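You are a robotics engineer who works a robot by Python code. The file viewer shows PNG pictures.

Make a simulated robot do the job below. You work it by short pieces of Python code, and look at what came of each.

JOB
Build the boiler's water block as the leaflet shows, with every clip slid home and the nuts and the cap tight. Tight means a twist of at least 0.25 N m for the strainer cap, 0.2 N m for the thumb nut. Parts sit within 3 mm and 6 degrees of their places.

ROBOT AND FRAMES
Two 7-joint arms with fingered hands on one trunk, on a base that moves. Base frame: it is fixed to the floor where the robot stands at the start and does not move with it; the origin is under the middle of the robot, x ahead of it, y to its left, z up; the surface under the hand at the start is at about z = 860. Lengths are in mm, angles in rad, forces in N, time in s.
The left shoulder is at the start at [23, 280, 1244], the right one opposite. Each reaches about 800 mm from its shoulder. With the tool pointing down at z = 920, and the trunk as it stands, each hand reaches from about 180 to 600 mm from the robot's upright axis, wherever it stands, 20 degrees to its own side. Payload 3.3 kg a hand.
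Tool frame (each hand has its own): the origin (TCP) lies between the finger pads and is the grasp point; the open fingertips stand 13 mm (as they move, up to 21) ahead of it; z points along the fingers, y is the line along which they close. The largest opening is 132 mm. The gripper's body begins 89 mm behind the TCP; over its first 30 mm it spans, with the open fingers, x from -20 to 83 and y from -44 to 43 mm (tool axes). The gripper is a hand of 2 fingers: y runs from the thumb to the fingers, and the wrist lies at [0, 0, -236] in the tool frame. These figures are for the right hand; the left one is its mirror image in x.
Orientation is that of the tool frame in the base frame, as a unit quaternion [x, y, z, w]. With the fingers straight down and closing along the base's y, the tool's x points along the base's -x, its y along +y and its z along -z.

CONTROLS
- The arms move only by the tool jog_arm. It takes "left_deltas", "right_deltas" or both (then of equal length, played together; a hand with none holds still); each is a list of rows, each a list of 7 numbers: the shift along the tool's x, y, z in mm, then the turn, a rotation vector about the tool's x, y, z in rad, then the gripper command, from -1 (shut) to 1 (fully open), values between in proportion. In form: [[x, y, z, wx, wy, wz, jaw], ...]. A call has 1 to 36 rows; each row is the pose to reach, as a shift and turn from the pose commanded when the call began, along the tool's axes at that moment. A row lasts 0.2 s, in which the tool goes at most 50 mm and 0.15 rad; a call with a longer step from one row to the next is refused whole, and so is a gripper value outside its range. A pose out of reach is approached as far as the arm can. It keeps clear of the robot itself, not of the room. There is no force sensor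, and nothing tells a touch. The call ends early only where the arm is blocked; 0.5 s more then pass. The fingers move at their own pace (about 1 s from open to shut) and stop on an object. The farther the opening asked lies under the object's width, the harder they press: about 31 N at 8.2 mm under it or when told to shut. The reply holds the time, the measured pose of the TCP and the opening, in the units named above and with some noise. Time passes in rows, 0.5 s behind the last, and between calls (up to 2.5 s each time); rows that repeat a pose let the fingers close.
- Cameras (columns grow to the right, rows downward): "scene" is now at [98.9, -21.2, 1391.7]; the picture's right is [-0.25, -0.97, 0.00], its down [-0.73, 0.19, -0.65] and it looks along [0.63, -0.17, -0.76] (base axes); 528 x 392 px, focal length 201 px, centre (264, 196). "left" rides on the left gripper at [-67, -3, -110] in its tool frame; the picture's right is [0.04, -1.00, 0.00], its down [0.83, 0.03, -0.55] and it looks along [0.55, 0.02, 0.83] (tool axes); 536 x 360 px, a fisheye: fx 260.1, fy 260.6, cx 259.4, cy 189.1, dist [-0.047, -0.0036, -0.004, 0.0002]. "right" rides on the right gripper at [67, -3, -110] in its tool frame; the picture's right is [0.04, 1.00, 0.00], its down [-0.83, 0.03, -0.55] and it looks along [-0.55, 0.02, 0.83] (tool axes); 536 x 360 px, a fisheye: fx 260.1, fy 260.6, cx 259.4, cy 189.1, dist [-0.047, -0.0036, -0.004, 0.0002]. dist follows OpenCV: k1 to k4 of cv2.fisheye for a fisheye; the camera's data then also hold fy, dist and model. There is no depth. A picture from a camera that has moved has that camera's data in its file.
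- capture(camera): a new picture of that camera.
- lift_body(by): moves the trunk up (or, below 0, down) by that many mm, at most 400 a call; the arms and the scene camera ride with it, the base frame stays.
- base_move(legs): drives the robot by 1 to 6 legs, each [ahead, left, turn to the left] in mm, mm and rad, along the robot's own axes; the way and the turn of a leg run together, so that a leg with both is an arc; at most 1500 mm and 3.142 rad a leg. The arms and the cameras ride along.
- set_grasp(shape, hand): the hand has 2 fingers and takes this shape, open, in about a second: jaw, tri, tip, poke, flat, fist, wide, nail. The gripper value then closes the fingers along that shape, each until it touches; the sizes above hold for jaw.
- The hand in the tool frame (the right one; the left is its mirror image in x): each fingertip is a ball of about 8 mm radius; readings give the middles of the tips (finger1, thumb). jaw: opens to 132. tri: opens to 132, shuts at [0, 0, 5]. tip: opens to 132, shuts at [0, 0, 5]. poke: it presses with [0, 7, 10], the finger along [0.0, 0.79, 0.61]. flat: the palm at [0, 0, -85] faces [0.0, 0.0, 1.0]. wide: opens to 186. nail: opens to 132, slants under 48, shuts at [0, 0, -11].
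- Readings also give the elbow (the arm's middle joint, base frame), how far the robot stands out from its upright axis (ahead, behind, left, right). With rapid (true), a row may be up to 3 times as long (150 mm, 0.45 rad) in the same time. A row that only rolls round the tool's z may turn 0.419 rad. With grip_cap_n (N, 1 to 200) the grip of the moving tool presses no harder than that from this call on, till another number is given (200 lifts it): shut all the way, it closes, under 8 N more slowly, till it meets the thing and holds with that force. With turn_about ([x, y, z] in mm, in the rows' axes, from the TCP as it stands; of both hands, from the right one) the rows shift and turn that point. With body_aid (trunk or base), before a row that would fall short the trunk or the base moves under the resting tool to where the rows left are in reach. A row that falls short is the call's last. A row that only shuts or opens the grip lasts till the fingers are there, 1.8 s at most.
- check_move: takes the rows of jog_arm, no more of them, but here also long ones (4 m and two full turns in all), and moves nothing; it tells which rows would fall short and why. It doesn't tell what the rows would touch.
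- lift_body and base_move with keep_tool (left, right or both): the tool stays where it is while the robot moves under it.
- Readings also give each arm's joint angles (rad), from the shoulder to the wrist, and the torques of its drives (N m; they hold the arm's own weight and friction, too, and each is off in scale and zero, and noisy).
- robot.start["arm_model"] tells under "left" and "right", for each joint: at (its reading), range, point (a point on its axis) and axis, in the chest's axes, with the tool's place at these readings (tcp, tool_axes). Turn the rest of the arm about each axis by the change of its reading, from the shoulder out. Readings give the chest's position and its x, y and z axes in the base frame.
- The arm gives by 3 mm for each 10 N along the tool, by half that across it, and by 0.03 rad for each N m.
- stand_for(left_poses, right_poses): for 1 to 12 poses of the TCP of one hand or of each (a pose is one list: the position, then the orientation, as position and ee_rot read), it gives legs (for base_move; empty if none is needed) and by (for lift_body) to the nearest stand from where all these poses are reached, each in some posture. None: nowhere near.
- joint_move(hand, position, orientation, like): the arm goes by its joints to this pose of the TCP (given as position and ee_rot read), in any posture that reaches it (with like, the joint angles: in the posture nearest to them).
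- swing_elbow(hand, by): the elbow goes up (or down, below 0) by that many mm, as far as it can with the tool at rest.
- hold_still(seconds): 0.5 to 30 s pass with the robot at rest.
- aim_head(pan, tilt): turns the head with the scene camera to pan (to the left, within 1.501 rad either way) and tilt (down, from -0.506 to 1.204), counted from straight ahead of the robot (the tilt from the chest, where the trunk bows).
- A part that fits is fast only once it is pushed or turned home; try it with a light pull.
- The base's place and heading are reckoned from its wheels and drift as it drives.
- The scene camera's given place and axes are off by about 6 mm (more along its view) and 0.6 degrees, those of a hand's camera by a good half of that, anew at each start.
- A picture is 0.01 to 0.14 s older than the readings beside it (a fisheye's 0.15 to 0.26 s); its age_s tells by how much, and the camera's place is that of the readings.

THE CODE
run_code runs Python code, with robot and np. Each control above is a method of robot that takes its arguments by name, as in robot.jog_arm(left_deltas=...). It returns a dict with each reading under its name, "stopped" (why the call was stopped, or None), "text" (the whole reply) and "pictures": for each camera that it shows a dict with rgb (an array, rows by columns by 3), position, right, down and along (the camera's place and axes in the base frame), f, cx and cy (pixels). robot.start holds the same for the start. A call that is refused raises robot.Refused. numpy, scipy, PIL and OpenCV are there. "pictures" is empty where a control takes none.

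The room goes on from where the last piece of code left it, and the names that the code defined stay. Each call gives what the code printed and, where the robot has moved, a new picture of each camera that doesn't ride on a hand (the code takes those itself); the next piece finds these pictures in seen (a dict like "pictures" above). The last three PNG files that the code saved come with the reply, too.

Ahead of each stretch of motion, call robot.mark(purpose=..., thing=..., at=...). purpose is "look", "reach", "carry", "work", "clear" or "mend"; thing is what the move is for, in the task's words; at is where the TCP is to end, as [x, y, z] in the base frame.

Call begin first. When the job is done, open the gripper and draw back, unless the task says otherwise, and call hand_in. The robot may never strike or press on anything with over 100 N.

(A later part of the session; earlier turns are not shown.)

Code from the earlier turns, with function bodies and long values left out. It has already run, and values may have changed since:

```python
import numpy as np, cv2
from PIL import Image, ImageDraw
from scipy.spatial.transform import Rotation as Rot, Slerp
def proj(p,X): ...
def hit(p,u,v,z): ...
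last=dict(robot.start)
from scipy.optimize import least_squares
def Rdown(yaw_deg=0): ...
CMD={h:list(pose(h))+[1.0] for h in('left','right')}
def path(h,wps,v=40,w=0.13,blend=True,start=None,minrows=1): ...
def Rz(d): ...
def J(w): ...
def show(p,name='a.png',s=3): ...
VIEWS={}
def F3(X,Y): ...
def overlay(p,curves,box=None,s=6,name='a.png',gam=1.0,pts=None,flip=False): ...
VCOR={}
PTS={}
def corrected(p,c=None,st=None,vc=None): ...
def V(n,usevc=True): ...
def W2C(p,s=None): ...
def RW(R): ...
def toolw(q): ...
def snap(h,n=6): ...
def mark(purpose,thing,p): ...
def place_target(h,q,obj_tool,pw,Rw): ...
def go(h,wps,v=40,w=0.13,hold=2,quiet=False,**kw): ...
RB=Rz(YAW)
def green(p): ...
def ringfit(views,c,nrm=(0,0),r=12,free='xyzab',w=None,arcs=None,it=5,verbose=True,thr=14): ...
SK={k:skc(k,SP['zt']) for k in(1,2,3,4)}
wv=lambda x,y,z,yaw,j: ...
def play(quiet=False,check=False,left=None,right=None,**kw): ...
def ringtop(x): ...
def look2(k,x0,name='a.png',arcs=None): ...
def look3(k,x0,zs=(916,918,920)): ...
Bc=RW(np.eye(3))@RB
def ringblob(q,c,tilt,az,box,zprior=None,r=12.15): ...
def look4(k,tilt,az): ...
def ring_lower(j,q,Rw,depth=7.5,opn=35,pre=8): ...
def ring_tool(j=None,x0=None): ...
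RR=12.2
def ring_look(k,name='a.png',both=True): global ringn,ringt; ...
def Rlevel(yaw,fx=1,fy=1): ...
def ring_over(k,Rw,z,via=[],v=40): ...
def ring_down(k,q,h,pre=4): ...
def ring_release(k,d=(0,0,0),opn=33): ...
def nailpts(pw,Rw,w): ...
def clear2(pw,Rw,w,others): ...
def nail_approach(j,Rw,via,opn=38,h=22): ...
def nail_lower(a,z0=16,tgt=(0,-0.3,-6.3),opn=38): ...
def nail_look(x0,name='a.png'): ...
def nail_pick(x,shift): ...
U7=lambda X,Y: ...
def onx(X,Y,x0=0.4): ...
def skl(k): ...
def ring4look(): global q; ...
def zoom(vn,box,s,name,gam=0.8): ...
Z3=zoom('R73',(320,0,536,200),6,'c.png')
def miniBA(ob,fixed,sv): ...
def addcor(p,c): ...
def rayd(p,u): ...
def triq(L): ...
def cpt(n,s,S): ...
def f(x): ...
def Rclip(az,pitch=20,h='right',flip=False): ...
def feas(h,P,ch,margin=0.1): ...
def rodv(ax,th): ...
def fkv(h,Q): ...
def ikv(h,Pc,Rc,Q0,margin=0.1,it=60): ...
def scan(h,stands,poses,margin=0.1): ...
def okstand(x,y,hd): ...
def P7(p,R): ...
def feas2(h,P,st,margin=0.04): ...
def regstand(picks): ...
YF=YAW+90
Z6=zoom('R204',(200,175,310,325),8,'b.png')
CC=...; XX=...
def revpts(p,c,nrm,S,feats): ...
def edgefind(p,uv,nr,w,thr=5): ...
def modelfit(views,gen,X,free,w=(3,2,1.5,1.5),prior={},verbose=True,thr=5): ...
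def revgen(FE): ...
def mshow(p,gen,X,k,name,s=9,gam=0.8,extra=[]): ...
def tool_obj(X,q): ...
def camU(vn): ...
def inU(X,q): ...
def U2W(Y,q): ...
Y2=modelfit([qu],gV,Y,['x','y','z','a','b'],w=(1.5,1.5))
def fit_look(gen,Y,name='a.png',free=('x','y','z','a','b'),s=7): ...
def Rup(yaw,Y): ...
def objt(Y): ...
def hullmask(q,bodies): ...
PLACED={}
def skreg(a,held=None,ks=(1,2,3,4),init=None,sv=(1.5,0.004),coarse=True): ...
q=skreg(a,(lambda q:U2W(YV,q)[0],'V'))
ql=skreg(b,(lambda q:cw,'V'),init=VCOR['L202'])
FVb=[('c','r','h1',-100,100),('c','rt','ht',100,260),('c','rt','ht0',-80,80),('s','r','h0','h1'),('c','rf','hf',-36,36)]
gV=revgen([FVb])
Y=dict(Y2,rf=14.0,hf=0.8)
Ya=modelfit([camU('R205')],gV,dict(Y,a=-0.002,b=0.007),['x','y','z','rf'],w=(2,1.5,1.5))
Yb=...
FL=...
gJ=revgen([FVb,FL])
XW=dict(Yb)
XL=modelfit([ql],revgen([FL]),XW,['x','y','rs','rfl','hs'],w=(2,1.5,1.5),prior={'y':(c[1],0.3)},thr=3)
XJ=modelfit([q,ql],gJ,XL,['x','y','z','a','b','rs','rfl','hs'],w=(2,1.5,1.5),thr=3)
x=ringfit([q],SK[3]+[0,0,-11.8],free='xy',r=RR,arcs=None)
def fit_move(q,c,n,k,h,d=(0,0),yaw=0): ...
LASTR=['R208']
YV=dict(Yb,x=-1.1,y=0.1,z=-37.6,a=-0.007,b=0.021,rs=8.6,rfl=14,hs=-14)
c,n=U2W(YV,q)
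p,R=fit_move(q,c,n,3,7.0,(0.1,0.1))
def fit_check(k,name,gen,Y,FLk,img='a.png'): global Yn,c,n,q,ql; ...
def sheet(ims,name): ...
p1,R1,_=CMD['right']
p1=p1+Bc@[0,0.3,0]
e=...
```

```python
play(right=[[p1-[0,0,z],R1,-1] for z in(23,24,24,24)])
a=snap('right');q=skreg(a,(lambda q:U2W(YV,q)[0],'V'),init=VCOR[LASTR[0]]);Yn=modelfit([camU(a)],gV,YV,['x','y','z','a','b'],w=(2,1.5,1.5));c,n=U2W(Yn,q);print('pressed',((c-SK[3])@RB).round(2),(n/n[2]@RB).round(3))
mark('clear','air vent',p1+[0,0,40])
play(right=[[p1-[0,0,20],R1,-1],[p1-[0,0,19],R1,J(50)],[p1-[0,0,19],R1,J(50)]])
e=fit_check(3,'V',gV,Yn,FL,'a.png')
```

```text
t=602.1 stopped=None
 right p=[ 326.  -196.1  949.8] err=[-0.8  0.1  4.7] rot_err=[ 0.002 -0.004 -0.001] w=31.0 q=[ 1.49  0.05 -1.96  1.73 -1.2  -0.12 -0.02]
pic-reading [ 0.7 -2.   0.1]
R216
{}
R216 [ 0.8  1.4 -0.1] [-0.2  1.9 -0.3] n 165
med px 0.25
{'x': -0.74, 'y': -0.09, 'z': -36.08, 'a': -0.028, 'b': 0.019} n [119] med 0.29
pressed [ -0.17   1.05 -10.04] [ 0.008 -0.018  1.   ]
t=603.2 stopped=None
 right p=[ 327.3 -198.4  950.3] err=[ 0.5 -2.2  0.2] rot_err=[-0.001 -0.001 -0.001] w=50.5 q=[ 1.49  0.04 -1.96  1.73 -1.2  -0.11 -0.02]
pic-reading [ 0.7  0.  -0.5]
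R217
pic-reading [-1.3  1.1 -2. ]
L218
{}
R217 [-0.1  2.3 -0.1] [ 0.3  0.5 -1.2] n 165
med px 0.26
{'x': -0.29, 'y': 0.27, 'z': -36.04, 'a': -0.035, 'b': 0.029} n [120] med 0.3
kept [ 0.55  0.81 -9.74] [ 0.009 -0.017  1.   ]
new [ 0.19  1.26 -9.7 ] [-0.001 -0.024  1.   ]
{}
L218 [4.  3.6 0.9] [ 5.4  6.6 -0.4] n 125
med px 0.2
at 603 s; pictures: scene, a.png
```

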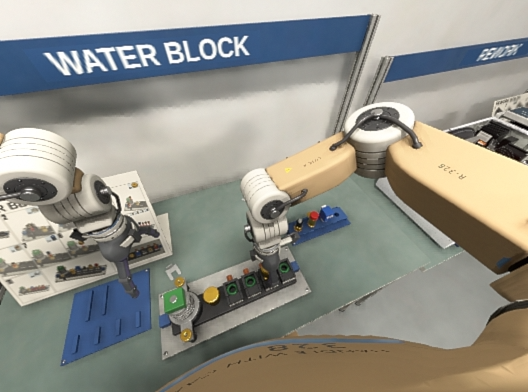

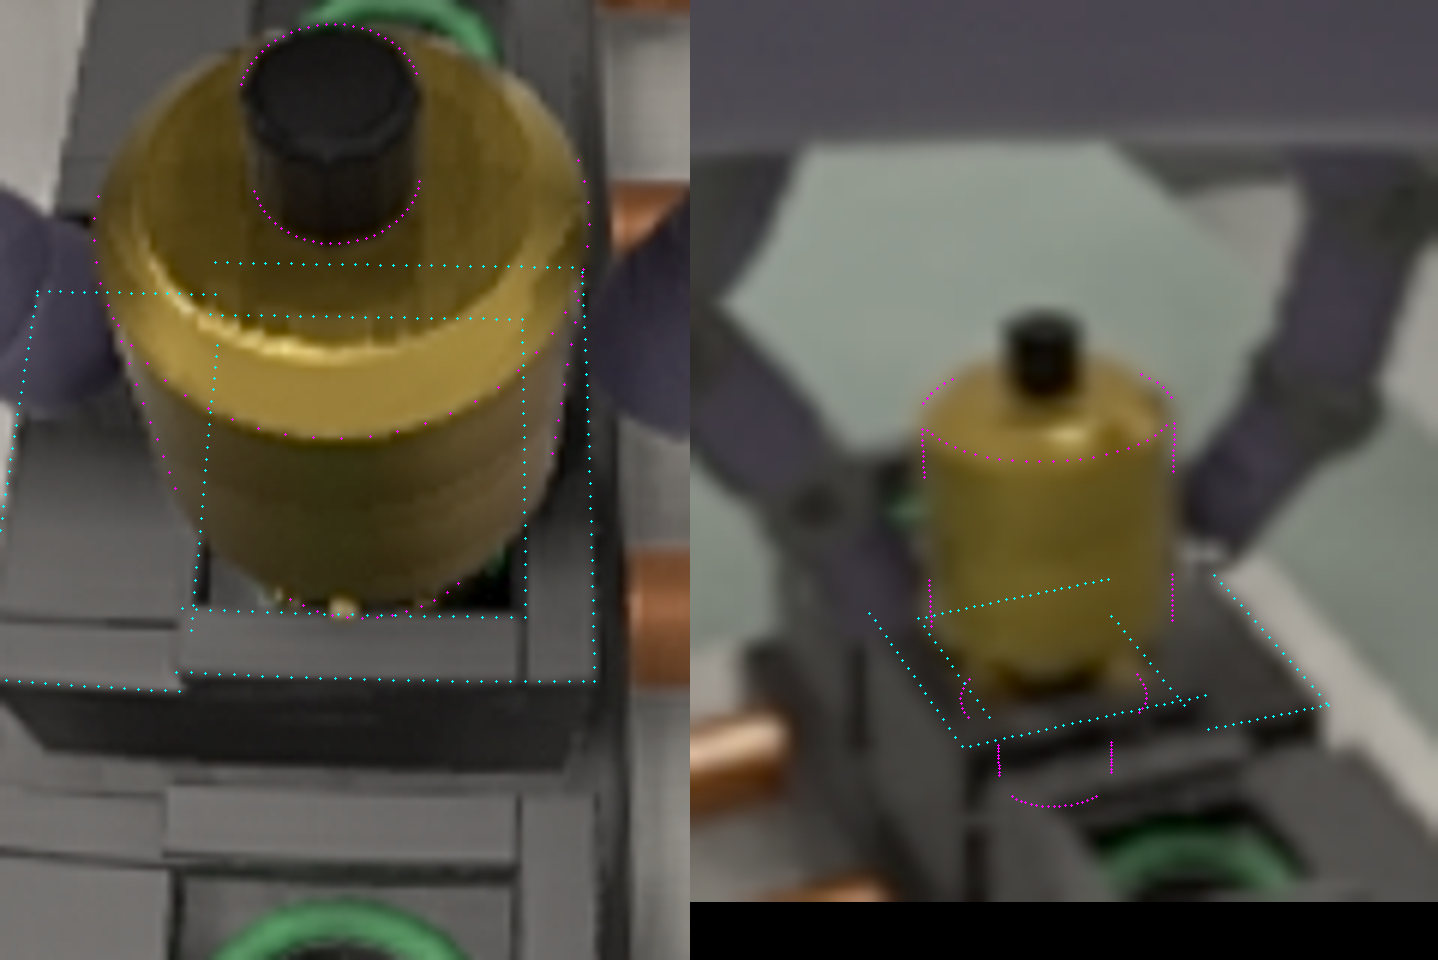

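```python
PLACED['V']=3
c=XX['Rtop'];XR=dict(x=c[0],y=c[1],z=885.5,a=0,b=0,r=14,h0=13,h1=43,rc=15.3,hc=59,rf=14,hf=2.6)
A1=[('c','rc','hc',100,260),('c','rc','h1',-70,70),('s','rc','h1','hc')]
A2=A1+[('s','r',14,24),('c','rf','hf',40,90),('c','rf','hf',270,320)]
g=revgen([A1,A2,[('c','rc','hc',60,300),('c','rc','h1',-70,70)],A2]);vs=[CC[v] for v in('R204','R107','R203','L201')]
XR=modelfit(vs,g,XR,['x','y','r','h1','rc','hc','rf'],w=(3,2,1.5,1.5));print((np.array([XR['x'],XR['y'],0])@RB).round(1))
sheet([mshow(p,g,XR,k,None,s=s_) for k,(p,s_) in enumerate(zip(vs,(7,8,8,8)))],'a.png')
o=triq([(CC['R73'],Z3(703,997)),(CC['R204'],Z6(712,542))]);d=(o-[XR['x'],XR['y'],885.5])@RB;print('outlet end',d.round(1),np.degrees(np.arctan2(d[1],d[0])))
# outlet as a cylinder: end circle in R73, side lines in R73/R204
def outgen(p,X,k):
    ax=RB@Rz(X['psi'])@[1,0,0];e2=np.cross([0,0,1],ax);c0=np.array([XR['x'],XR['y'],885.5+X['ho']]);P=[];T=[]
    if k==0:
        a=np.radians(np.arange(0,360,10))
        for r in(X['ro'],X['ri']): P.append(c0+ax*X['lo']+r*(np.outer(np.cos(a),e2)+np.outer(np.sin(a),[0,0,1])));T.append(np.outer(-np.sin(a),e2)+np.outer(np.cos(a),[0,0,1]))
    d=p['position']-c0;e1=d-ax*(d@ax);D=np.linalg.norm(e1);e1/=D;e3=np.cross(ax,e1);an=np.arccos(X['ro']/D)
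    for sg in(1,-1): P.append(c0+np.outer(np.linspace(18,26,8),ax)+X['ro']*(np.cos(an)*e1+sg*np.sin(an)*e3));T.append(np.tile(ax,(8,1)))
    return np.vstack(P),np.vstack(T)
XO=modelfit([CC['R73'],CC['R204']],outgen,dict(psi=0,ho=d[2],lo=np.hypot(*d[:2]),ro=8,ri=5),['psi','ho','lo','ro','ri'])
sheet([mshow(CC['R73'],outgen,XO,0,None),mshow(CC['R204'],outgen,XO,1,None)],'b.png')
H=np.array([hit(CC['R73'],*Z3(*u),885.5+20.5) for u in[(678,228),(690,338),(620,455),(518,428)]]);dd=(H-XX['Sfl'])@RB;print('hex',dd.round(1),np.degrees(np.arctan2(dd[:,1],dd[:,0])).round())
```

```text
{'x': 393.56, 'y': -445.21, 'r': 13.72, 'h1': 43.64, 'rc': 14.36, 'hc': 59.97, 'rf': 14.04} n [71, 109, 65, 109] med 0.3
[ 478.4 -352.4    0. ]
outlet end [30.6 -0.1 28.3] -0.10604038089262385
{'psi': -0.7, 'ho': 27.67, 'lo': 30.07, 'ro': 9.06, 'ri': 6.02} n [86, 14] med 0.21
hex [[  3.1  12.8  17.8]
 [  8.8   1.8  17.8]
 [  3.9 -10.8  17.8]
 [-10.9 -10.5  17.8]] [  76.   11.  -70. -136.]
at 603 s; pictures: a.png, b.png
```

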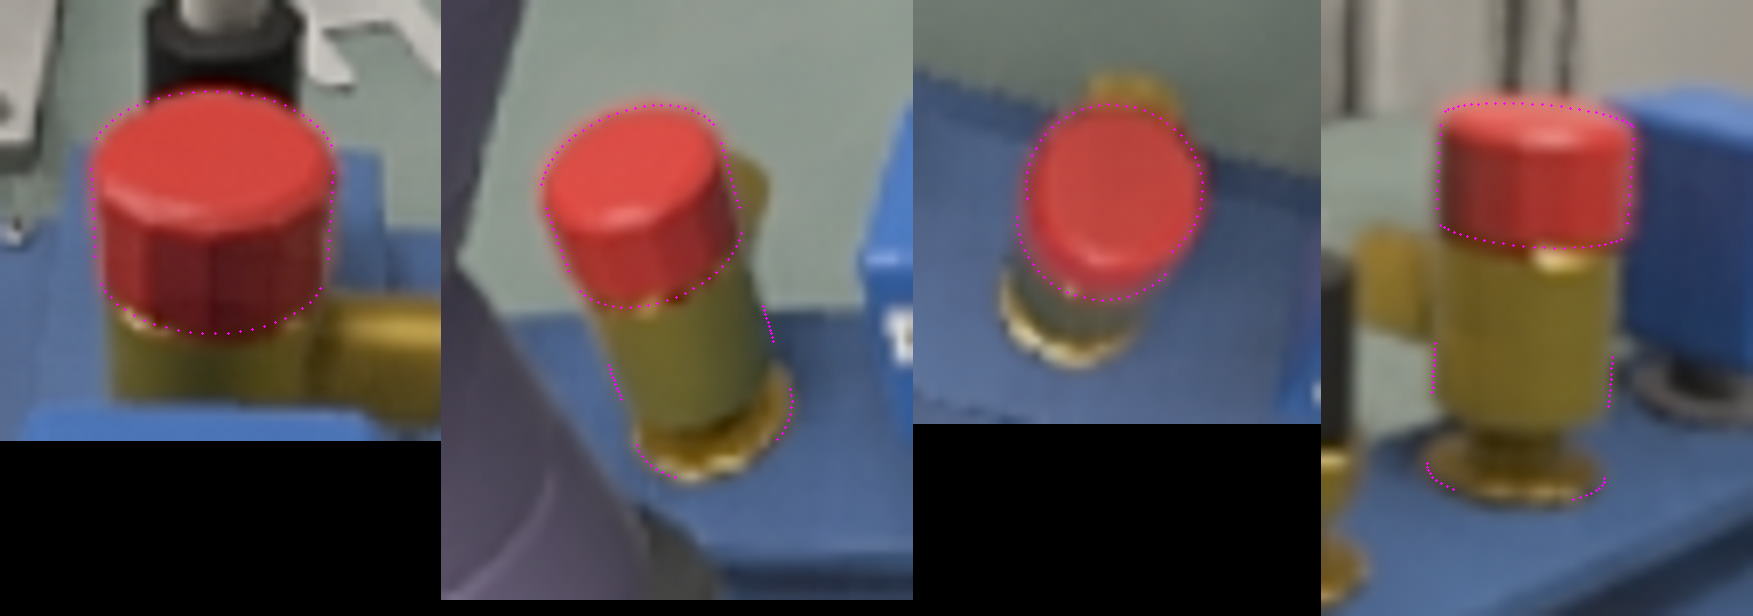

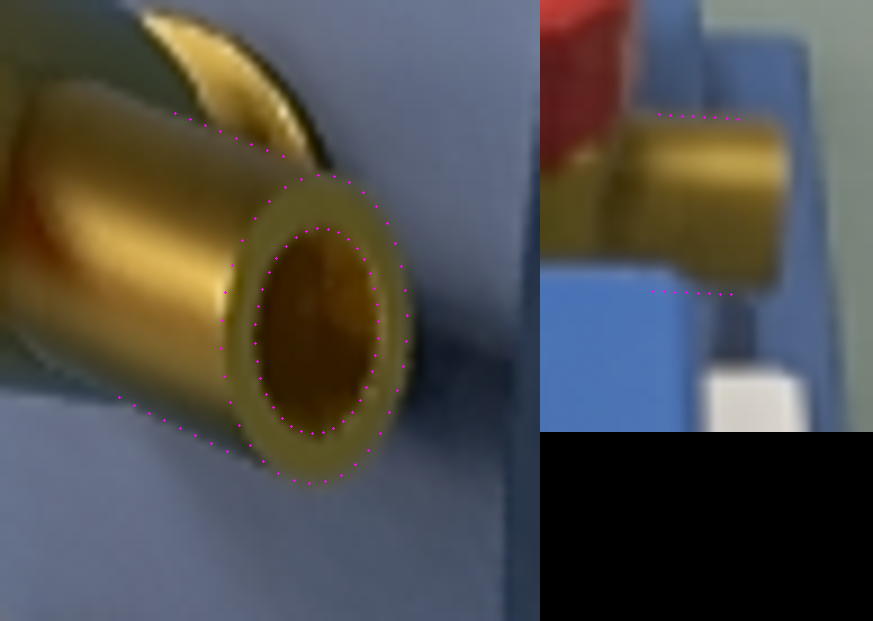

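```python
p1,R1,_=CMD['right'];pw=np.array([XR['x'],XR['y'],942.])
mark('reach','safety valve',W2C(pw))
wps=[(p1+[0,0,52],R1,J(50)),(W2C(pw+[-8,30,62]),RW(Rdown(YF)),J(46)),(W2C(pw+[0,0,28]),RW(Rdown(YF)),J(46))]
play(right=path('right',wps+[(W2C(pw),RW(Rdown(YF)),J(46))]),check=True)
go('right',wps,v=40,hold=3)
a=snap('right');q=V(a);show(q,'a.png')
FR=[('c','rc','hc',90,270),('c','rc','h1',-70,70),('s','rc','h1','hc'),('s','r',14,34,(-1,)),('c','rf','hf0',-60,60)];gR=revgen([FR]);XR['hf0']=0.8
Y=modelfit([camU(a)],gR,inU(XR,q),['x','y','z'],w=(6,4,3,2,1.5));mshow(camU(a),gR,Y,0,'b.png');print(U2W(Y,q))
```

```text
every row is in reach
right fingertips at the last pose, as now bent (base frame): [[361.0, -439.0, 937.0], [426.0, -453.0, 938.0]]
t=606.9 stopped=None
 right p=[ 391.8 -445.8  971. ] err=[-2.  -0.4  1. ] rot_err=[ 0.     0.    -0.001] w=46.6 q=[ 1.62  0.5  -2.13  1.35 -1.06  0.16 -0.81]
pic-reading [ 1.4 -2.6  0. ]
R219
{'x': 1.43, 'y': -0.91, 'z': -83.85} n [105] med 0.28
(array([ 393.258, -445.79 ,  887.163]), array([0., 0., 1.]))
at 607 s; pictures: scene, a.png, b.png
```

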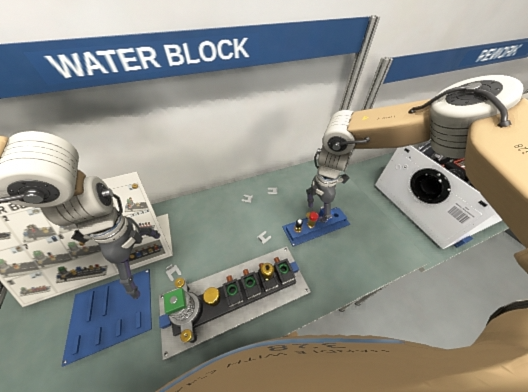

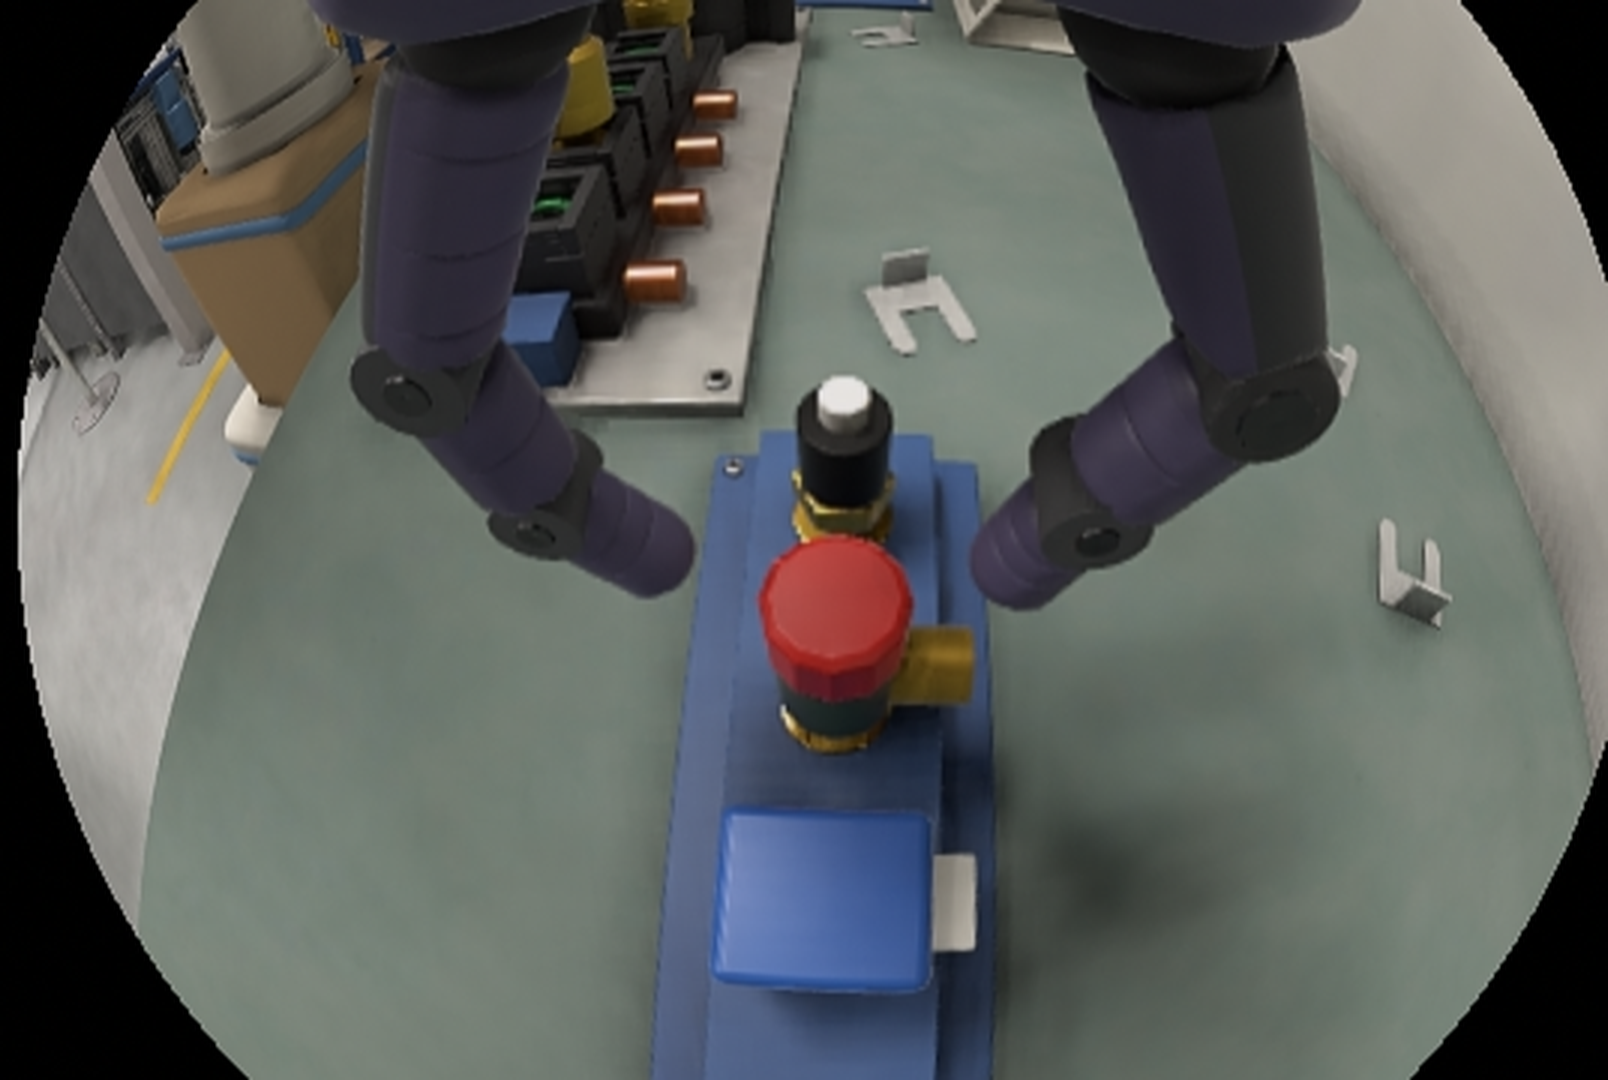

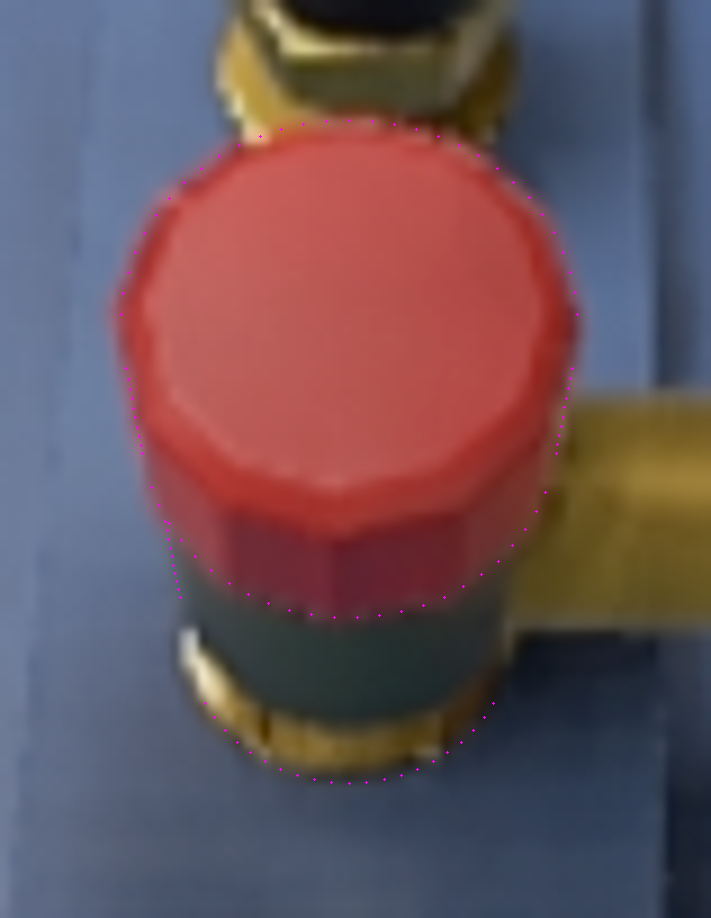

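```python
for n_ in('rackFL','rackFR','rtNL','rtFL','rtNR','rtFR','rbFL','rbNR','Stop','Rtop'): PTS['k_'+n_]=XX[n_]
def regpts(vn,picks,sv=(1.8,0.004),Z=F3):
    X=np.array([PTS[n] for n in picks]);U=np.array([Z(*u) for u in picks.values()]);p=VIEWS[vn]
    s=least_squares(lambda x:np.r_[((proj(corrected(p,vc=x),X)-U)/0.35).ravel(),x/np.repeat(sv,3)],np.zeros(6),loss='soft_l1',x_scale=[1,1,1,.003,.003,.003]);VCOR[vn]=s.x
    print(vn,s.x[:3].round(1),(s.x[3:]*1e3).round(1),np.linalg.norm(proj(V(vn),X)-U,axis=1).round(1));return V(vn)
q=regpts('R219',dict(scrFR=(717,378),k_rackFL=(733,466),k_rtNL=(763,431),k_rtFL=(931,435),k_rbFL=(977,464),k_Stop=(846,398),k_Rtop=(836,594)))
XR=modelfit([q,CC['R204'],CC['R107'],CC['L201']],revgen([FR,A1,A2,A2]),XR,['x','y','rc','hc','h1','hf0'],w=(3,2,1.5,1.5))
YRk=YF-15;Rw=Rdown(YRk)
p,R=place_target('right',q,[0,-0.5,56.3],[XR['x'],XR['y'],885.5],Rw)
go('right',[(p+[0,0,10],R,J(46)),(p,R,J(46))],v=12,w=0.1,hold=2)
FR=[('c','rc','hc',90,270),('c','rc','h1',-70,70),('s','rc','h1','hc'),('s','r',14,34,(-1,)),('c','rf','hf0',-60,60)];gR=revgen([FR])
a,Y=fit_look(gR,dict(XR,x=0,y=-0.5,z=-56.3,a=0,b=0),free=('x','y','z'));Y2=modelfit([camU(a)],gR,Y,['x','y','z','a','b'],w=(1.5,1.5));show(V(a),'b.png');print(last['right_fingertips'])
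```

```text
R219 [ 0.3 -1.9 -0.2] [ 3.4 -0.5  0.7] [0.8 0.3 0.7 0.2 1.1 1.  0.6]
{'x': 393.59, 'y': -445.58, 'rc': 14.47, 'hc': 59.65, 'h1': 43.76, 'hf0': 1.24} n [106, 71, 109, 109] med 0.35
t=608.5 stopped=None
 right p=[ 394.5 -443.1  942.1] err=[ 0.  -0.8  1.4] rot_err=[ 0.001  0.004 -0.004] w=46.6 q=[ 1.53  0.48 -2.08  1.27 -1.05  0.11 -0.59]
pic-reading [-0.8 -0.3  0.8]
R220
{'x': -4.53, 'y': -1.8, 'z': -49.96} n [87] med 0.63
{'x': -4.3, 'y': -2.28, 'z': -50.11, 'a': -0.025, 'b': 0.008} n [89] med 0.38
[[0.4, 30.9, 5.3], [-0.7, -31.6, 4.5]]
at 609 s; pictures: scene, a.png, b.png
```

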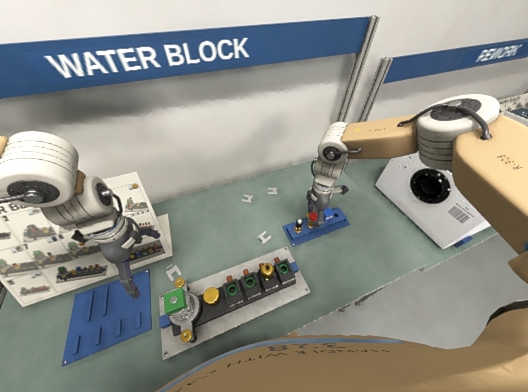

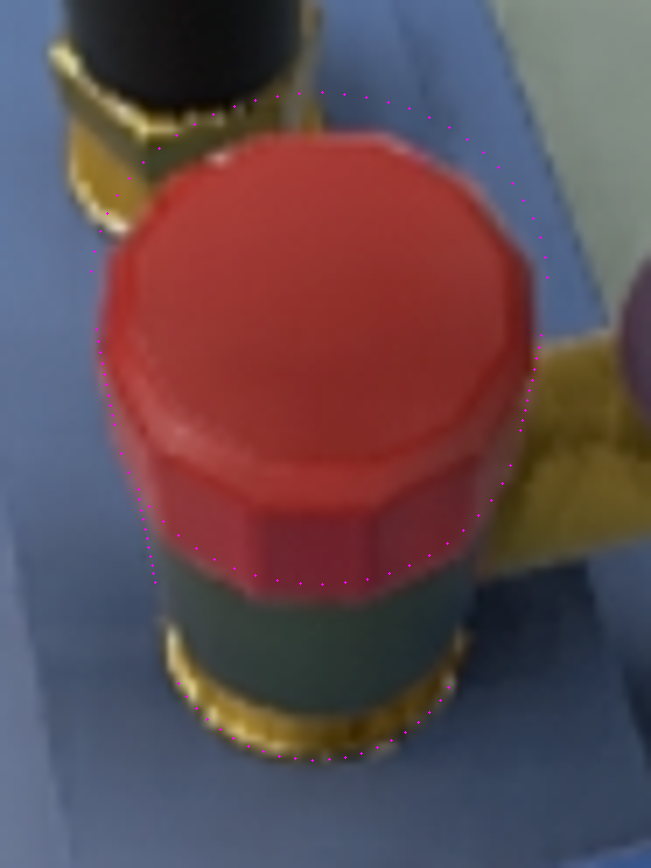

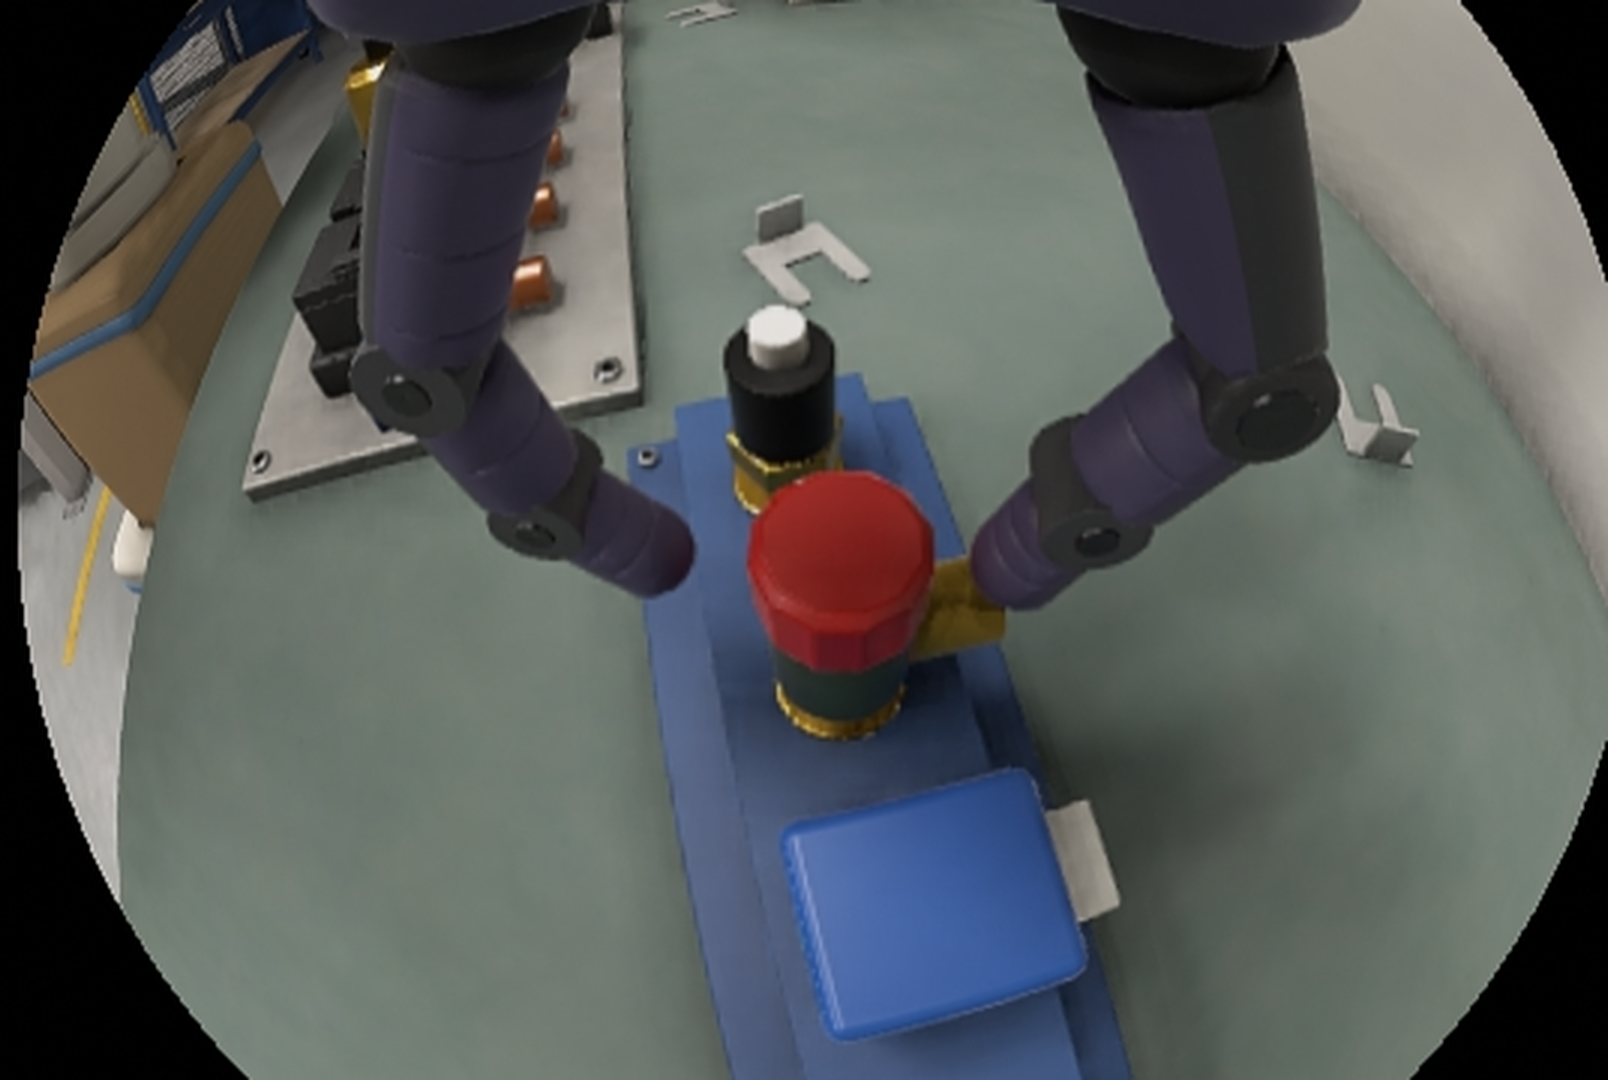

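```python
def polygen(FE):
    def gen(p,X,k):
        c=np.array([X['x'],X['y'],X['z']]);n=np.array([X['a'],X['b'],1.]);n/=np.linalg.norm(n);g=lambda v:X[v] if isinstance(v,str) else v
        rest=[f for f in FE[k] if f[0] in'cs'];P=[];T=[]
        if rest: a_,b_,_=revpts(p,c,(X['a'],X['b']),X,rest);P.append(a_);T.append(b_)
        ex=np.array([1,0,0.]);ex-=n*(ex@n);ex/=np.linalg.norm(ex);ey=np.cross(n,ex)
        for f in FE[k]:
            if f[0]=='p':   # ('p',r,h,N,[edge indices])
                for i in f[4]:
                    an=np.radians(X['ph']+np.array([i,i+1])*360/f[3]);v=c+n*g(f[2])+g(f[1])*(np.outer(np.cos(an),ex)+np.outer(np.sin(an),ey));t=np.linspace(.15,.85,5 if f[3]>6 else 9)
                    P.append(v[0]+np.outer(t,v[1]-v[0]));T.append(np.tile((v[1]-v[0])/np.linalg.norm(v[1]-v[0]),(len(t),1)))
        return np.vstack(P),np.vstack(T)
    return gen
qu=camU('R220');c=hit(qu,*F3(841,545),-56.3+60.4-1.2);print(c)
# in U the camera lies at -x: edge 0 spans -15..15 deg (far side), edge 6 faces the camera
FRp=[('p','rc','hc',12,[-3,-2,-1,0,1,2,3]),('p','rc','h1',12,[4,5,6,7,8]),('p','ri','hi',12,[4,5,6,7,8]),('s','r',14,30,(-1,)),('c','rf','hf0',-60,60)];gR=polygen([FRp])
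q=regpts('R220',dict(scrFR=(608,368),scrNR=(261,460),k_rackFL=(647,456),k_rtNL=(677,406),k_rtFL=(861,373),k_rbFL=(908,398),k_Stop=(777,328)))
Y=inU(XR,q);print(Y['x'],Y['y'],Y['z']);Y.update(ph=-15,rc=14.8,hc=58.7,ri=13.2,hi=60.4,x=c[0],y=c[1])
Y=modelfit([qu],gR,Y,['x','y','ph'],w=(3,2,1.5));Y=modelfit([qu],gR,Y,['x','y','ph','rc','hc','h1','ri','hf0'],w=(1.5,1.5));mshow(qu,gR,Y,0,'a.png')
```

```text
[-2.704 -1.62   2.9  ]
R220 [ 0.6  2.3 -1.4] [-1.2  0.8  1.5] [0.5 0.2 0.  1.9 0.2 0.2 0.5]
-4.223736607920649 -1.7376807498562288 -55.53115481667165
{'x': -2.65, 'y': -1.85, 'ph': -13.94} n [116] med 0.59
{'x': -2.72, 'y': -1.84, 'ph': -14.65, 'rc': 14.9, 'hc': 58.74, 'h1': 42.07, 'ri': 12.76, 'hf0': 1.3} n [116] med 0.24
at 609 s; pictures: a.png
```

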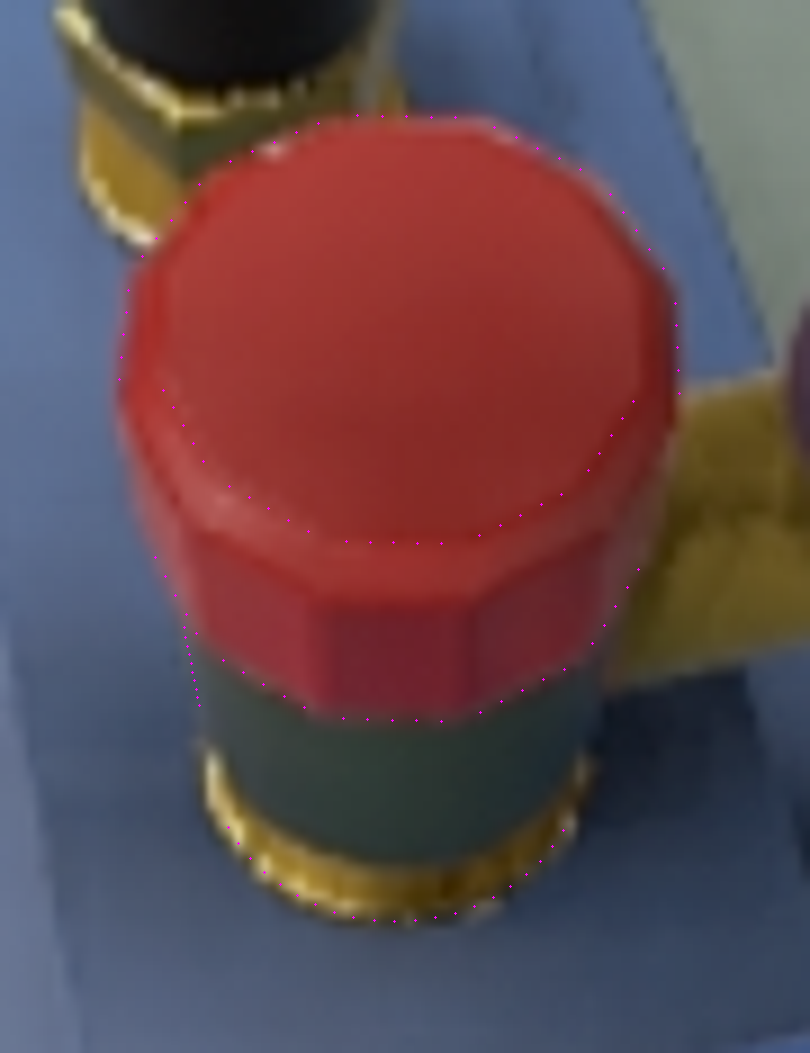

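```python
YR0=dict(Y)
p1,R1,j1=CMD['right'];p1=p1+R1@[3.0,-1.4,0]
play(right=[[p1,R1,j1]]*2+[[p1,R1,-1]]*2,grip_cap_n=25);assert 20<last['right_width']<32
def fit_look(gen,Y,name='a.png',free=('x','y','z','a','b'),s=7,search=0):
    a=snap('right');qu=camU(a)
    if search: Y=coarse(qu,gen,Y,search)
    Y=modelfit([qu],gen,Y,['x','y'],w=(2.5,2),verbose=False);Y=modelfit([qu],gen,Y,list(free),w=(2,1.5,1.5));mshow(qu,gen,Y,0,name,s=s);return a,Y
def coarse(p,gen,Y,rng,step=0.5):
    P,T=gen(p,Y,0)[:2];uv=proj(p,P);t2=proj(p,P+.2*T)-uv;nr=np.c_[t2[:,1],-t2[:,0]];nr/=np.linalg.norm(nr,axis=1)[:,None]
    im=cv2.GaussianBlur(p['rgb'].astype(np.float32),(0,0),0.8);best=(-1,)
    for dx in np.arange(-rng,rng+.01,step):
        for dy in np.arange(-rng,rng+.01,step):
            u=proj(p,P+[dx,dy,0]);A=(u+nr*.8).astype(np.float32);B=(u-nr*.8).astype(np.float32)
            s=np.sqrt(np.linalg.norm(cv2.remap(im,A[None,:,0],A[None,:,1],1)[0]-cv2.remap(im,B[None,:,0],B[None,:,1],1)[0],axis=1)).mean()
            if s>best[0]: best=(s,dx,dy)
    return dict(Y,x=Y['x']+best[1],y=Y['y']+best[2])
a,Y3=fit_look(gR,dict(YR0,x=0,y=-0.5),'b.png',free=('x','y','z','a','b','ph'),search=3)
mark('carry','safety valve',W2C(np.r_[SK[4][:2],970]))
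play(right=[[p1+[0,0,z],R1,-1] for z in(3,9,18,28,34,36,36)])
a,Y4=fit_look(gR,Y3,free=('x','y','z','a','b','ph'),search=1.5);print(last['right_width'])
```

```text
t=610.5 stopped=None
 right p=[ 393.1 -447.2  939.7] err=[-1.2 -1.6 -1. ] rot_err=[ 0.001  0.004 -0.004] w=25.5 q=[ 1.52  0.48 -2.08  1.26 -1.04  0.11 -0.6 ]
pic-reading [0.2 0.2 1.6]
R221
{'x': 0.37, 'y': -0.96, 'z': -54.21, 'a': -0.003, 'b': 0.025, 'ph': -15.46} n [113] med 0.19
t=612.0 stopped=None
 right p=[ 394.6 -445.3  977. ] err=[0.3 0.3 0.3] rot_err=[-0.001  0.003 -0.004] w=25.5 q=[ 1.61  0.52 -2.05  1.35 -1.12  0.12 -0.57]
pic-reading [-0.9 -1.9 -0.8]
R222
{'x': 0.58, 'y': -0.2, 'z': -54.36, 'a': -0.005, 'b': 0.015, 'ph': -14.59} n [115] med 0.2
25.5
at 612 s; pictures: scene, b.png, a.png
```

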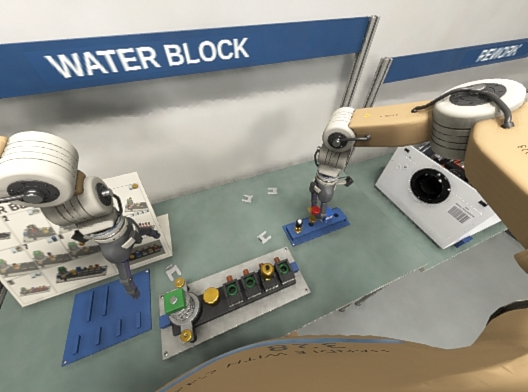

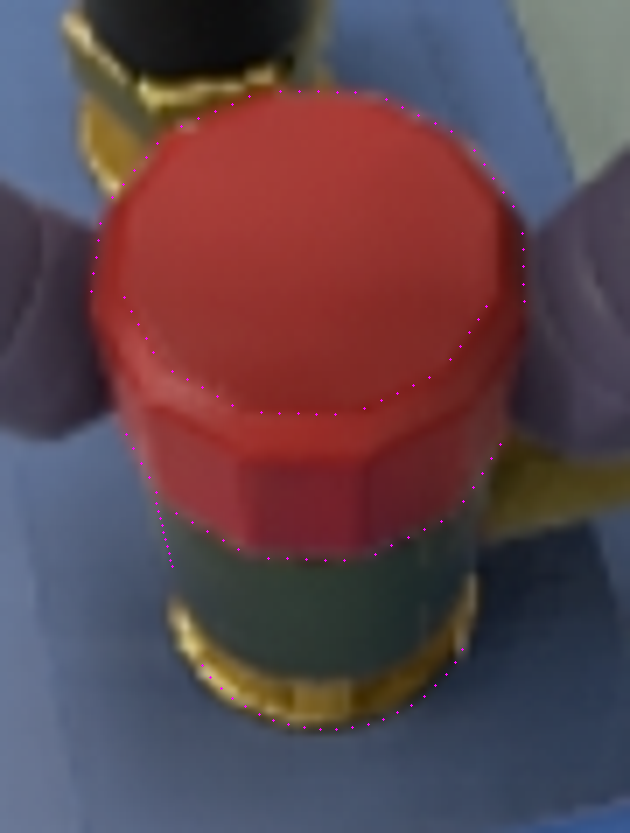

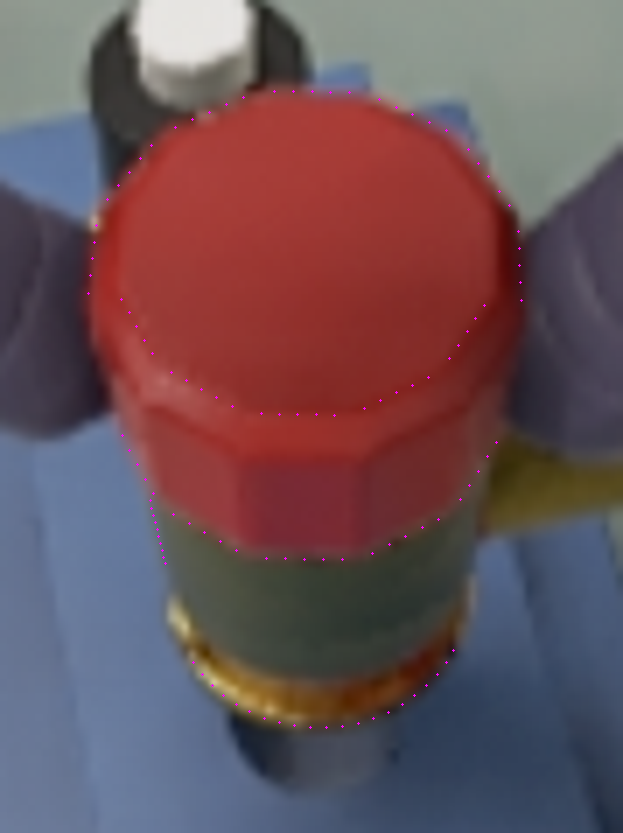

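```python
YR=dict(Y4,rs=8.6,rfl=14,hs=-14)
Rw=Rup(YRk,YR);pw=SK[4]+[0,0,19]-Rw@objt(YR)
wps=[wv(380,-436,1020,YRk,-1),(W2C(pw+[8,-22,18]),RW(Rw),-1),(W2C(pw),RW(Rw),-1)]
play(right=path('right',wps),check=True)
go('right',wps,v=40,hold=3)
FLR=[('s','r',14,40),('s','rs',-14,-7),('c','rfl',1.2,66,114),('c','rfl',1.2,246,294),('c','rs','hs',-50,50),('c','rc','h1',-80,80)]
def fit_check(k,name,gen,Y,FLk,img='a.png',free=('x','y','z','a','b'),left=True):
    global q,ql,Yn,c,n
    a=snap('right');q=skreg(a,(lambda q:U2W(Y,q)[0],name),init=VCOR[LASTR[0]]*0.5);LASTR[0]=a;qu=camU(a)
    Yn=modelfit([qu],gen,Y,list(free),w=(2,1.5,1.5))
    for nm,YY in(('kept',Y),('new',Yn)): c,n=U2W(YY,q);print(nm,((c-SK[k])@RB).round(2),(n/n[2]@RB).round(3))
    ims=[overlay(q,[proj(qu,gen(qu,Yn,0)[0]),proj(q,np.vstack([skl(j) for j in(1,2,3,4)]))],box=(195,50,330,230),s=6,name=None,flip=True,gam=0.7)]
    if left:
        b=snap('left');ql=skreg(b,(lambda q_:c,name),init=VCOR['L218'],coarse=False)
        XW=dict(Yn);XW.update(x=c[0],y=c[1],z=c[2],a=n[0]/n[2],b=n[1]/n[2]);gl=revgen([FLk])
        uv=proj(ql,gl(ql,XW,0)[0]);u=proj(ql,SK[k][None])[0].astype(int)
        ims.append(overlay(ql,[uv,proj(ql,skl(k)[::2])],box=(u[0]-34,u[1]-22,u[0]+34,min(360,u[1]+65)),s=11,name=None,flip=True,gam=0.7))
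    sheet(ims,img);return (c-SK[k])@RB
e=fit_check(4,'R',gR,YR,FLR,free=('x','y','z','a','b','ph'));show(q,'b.png')
```

```text
every row is in reach
right fingertips at the last pose, as now bent (base frame): [[297.0, -243.0, 994.0], [331.0, -261.0, 993.0]]
t=615.1 stopped=None
 right p=[ 314.7 -250.6  997.8] err=[0.  0.5 0.8] rot_err=[ 0.    -0.001  0.001] w=25.4 q=[ 1.62  0.27 -1.91  1.98 -1.26 -0.07  0.26]
pic-reading [-1.4 -1.7 -0.4]
R223
{}
R223 [0.5 1.7 0.8] [0.5 1.8 2.9] n 115
med px 0.33
{'x': 1.0, 'y': 0.35, 'z': -55.27, 'a': -0.002, 'b': 0.008, 'ph': -15.66} n [115] med 0.31
kept [-0.95  1.32 20.31] [ 0.002 -0.     1.   ]
new [-1.39  1.86 19.42] [0.01  0.001 1.   ]
pic-reading [ 1.5 -0.  -0.5]
L224
{}
L224 [3.6 3.6 1.2] [ 5.4  7.2 -1. ] n 132
med px 0.18
at 615 s; pictures: scene, a.png, b.png
```

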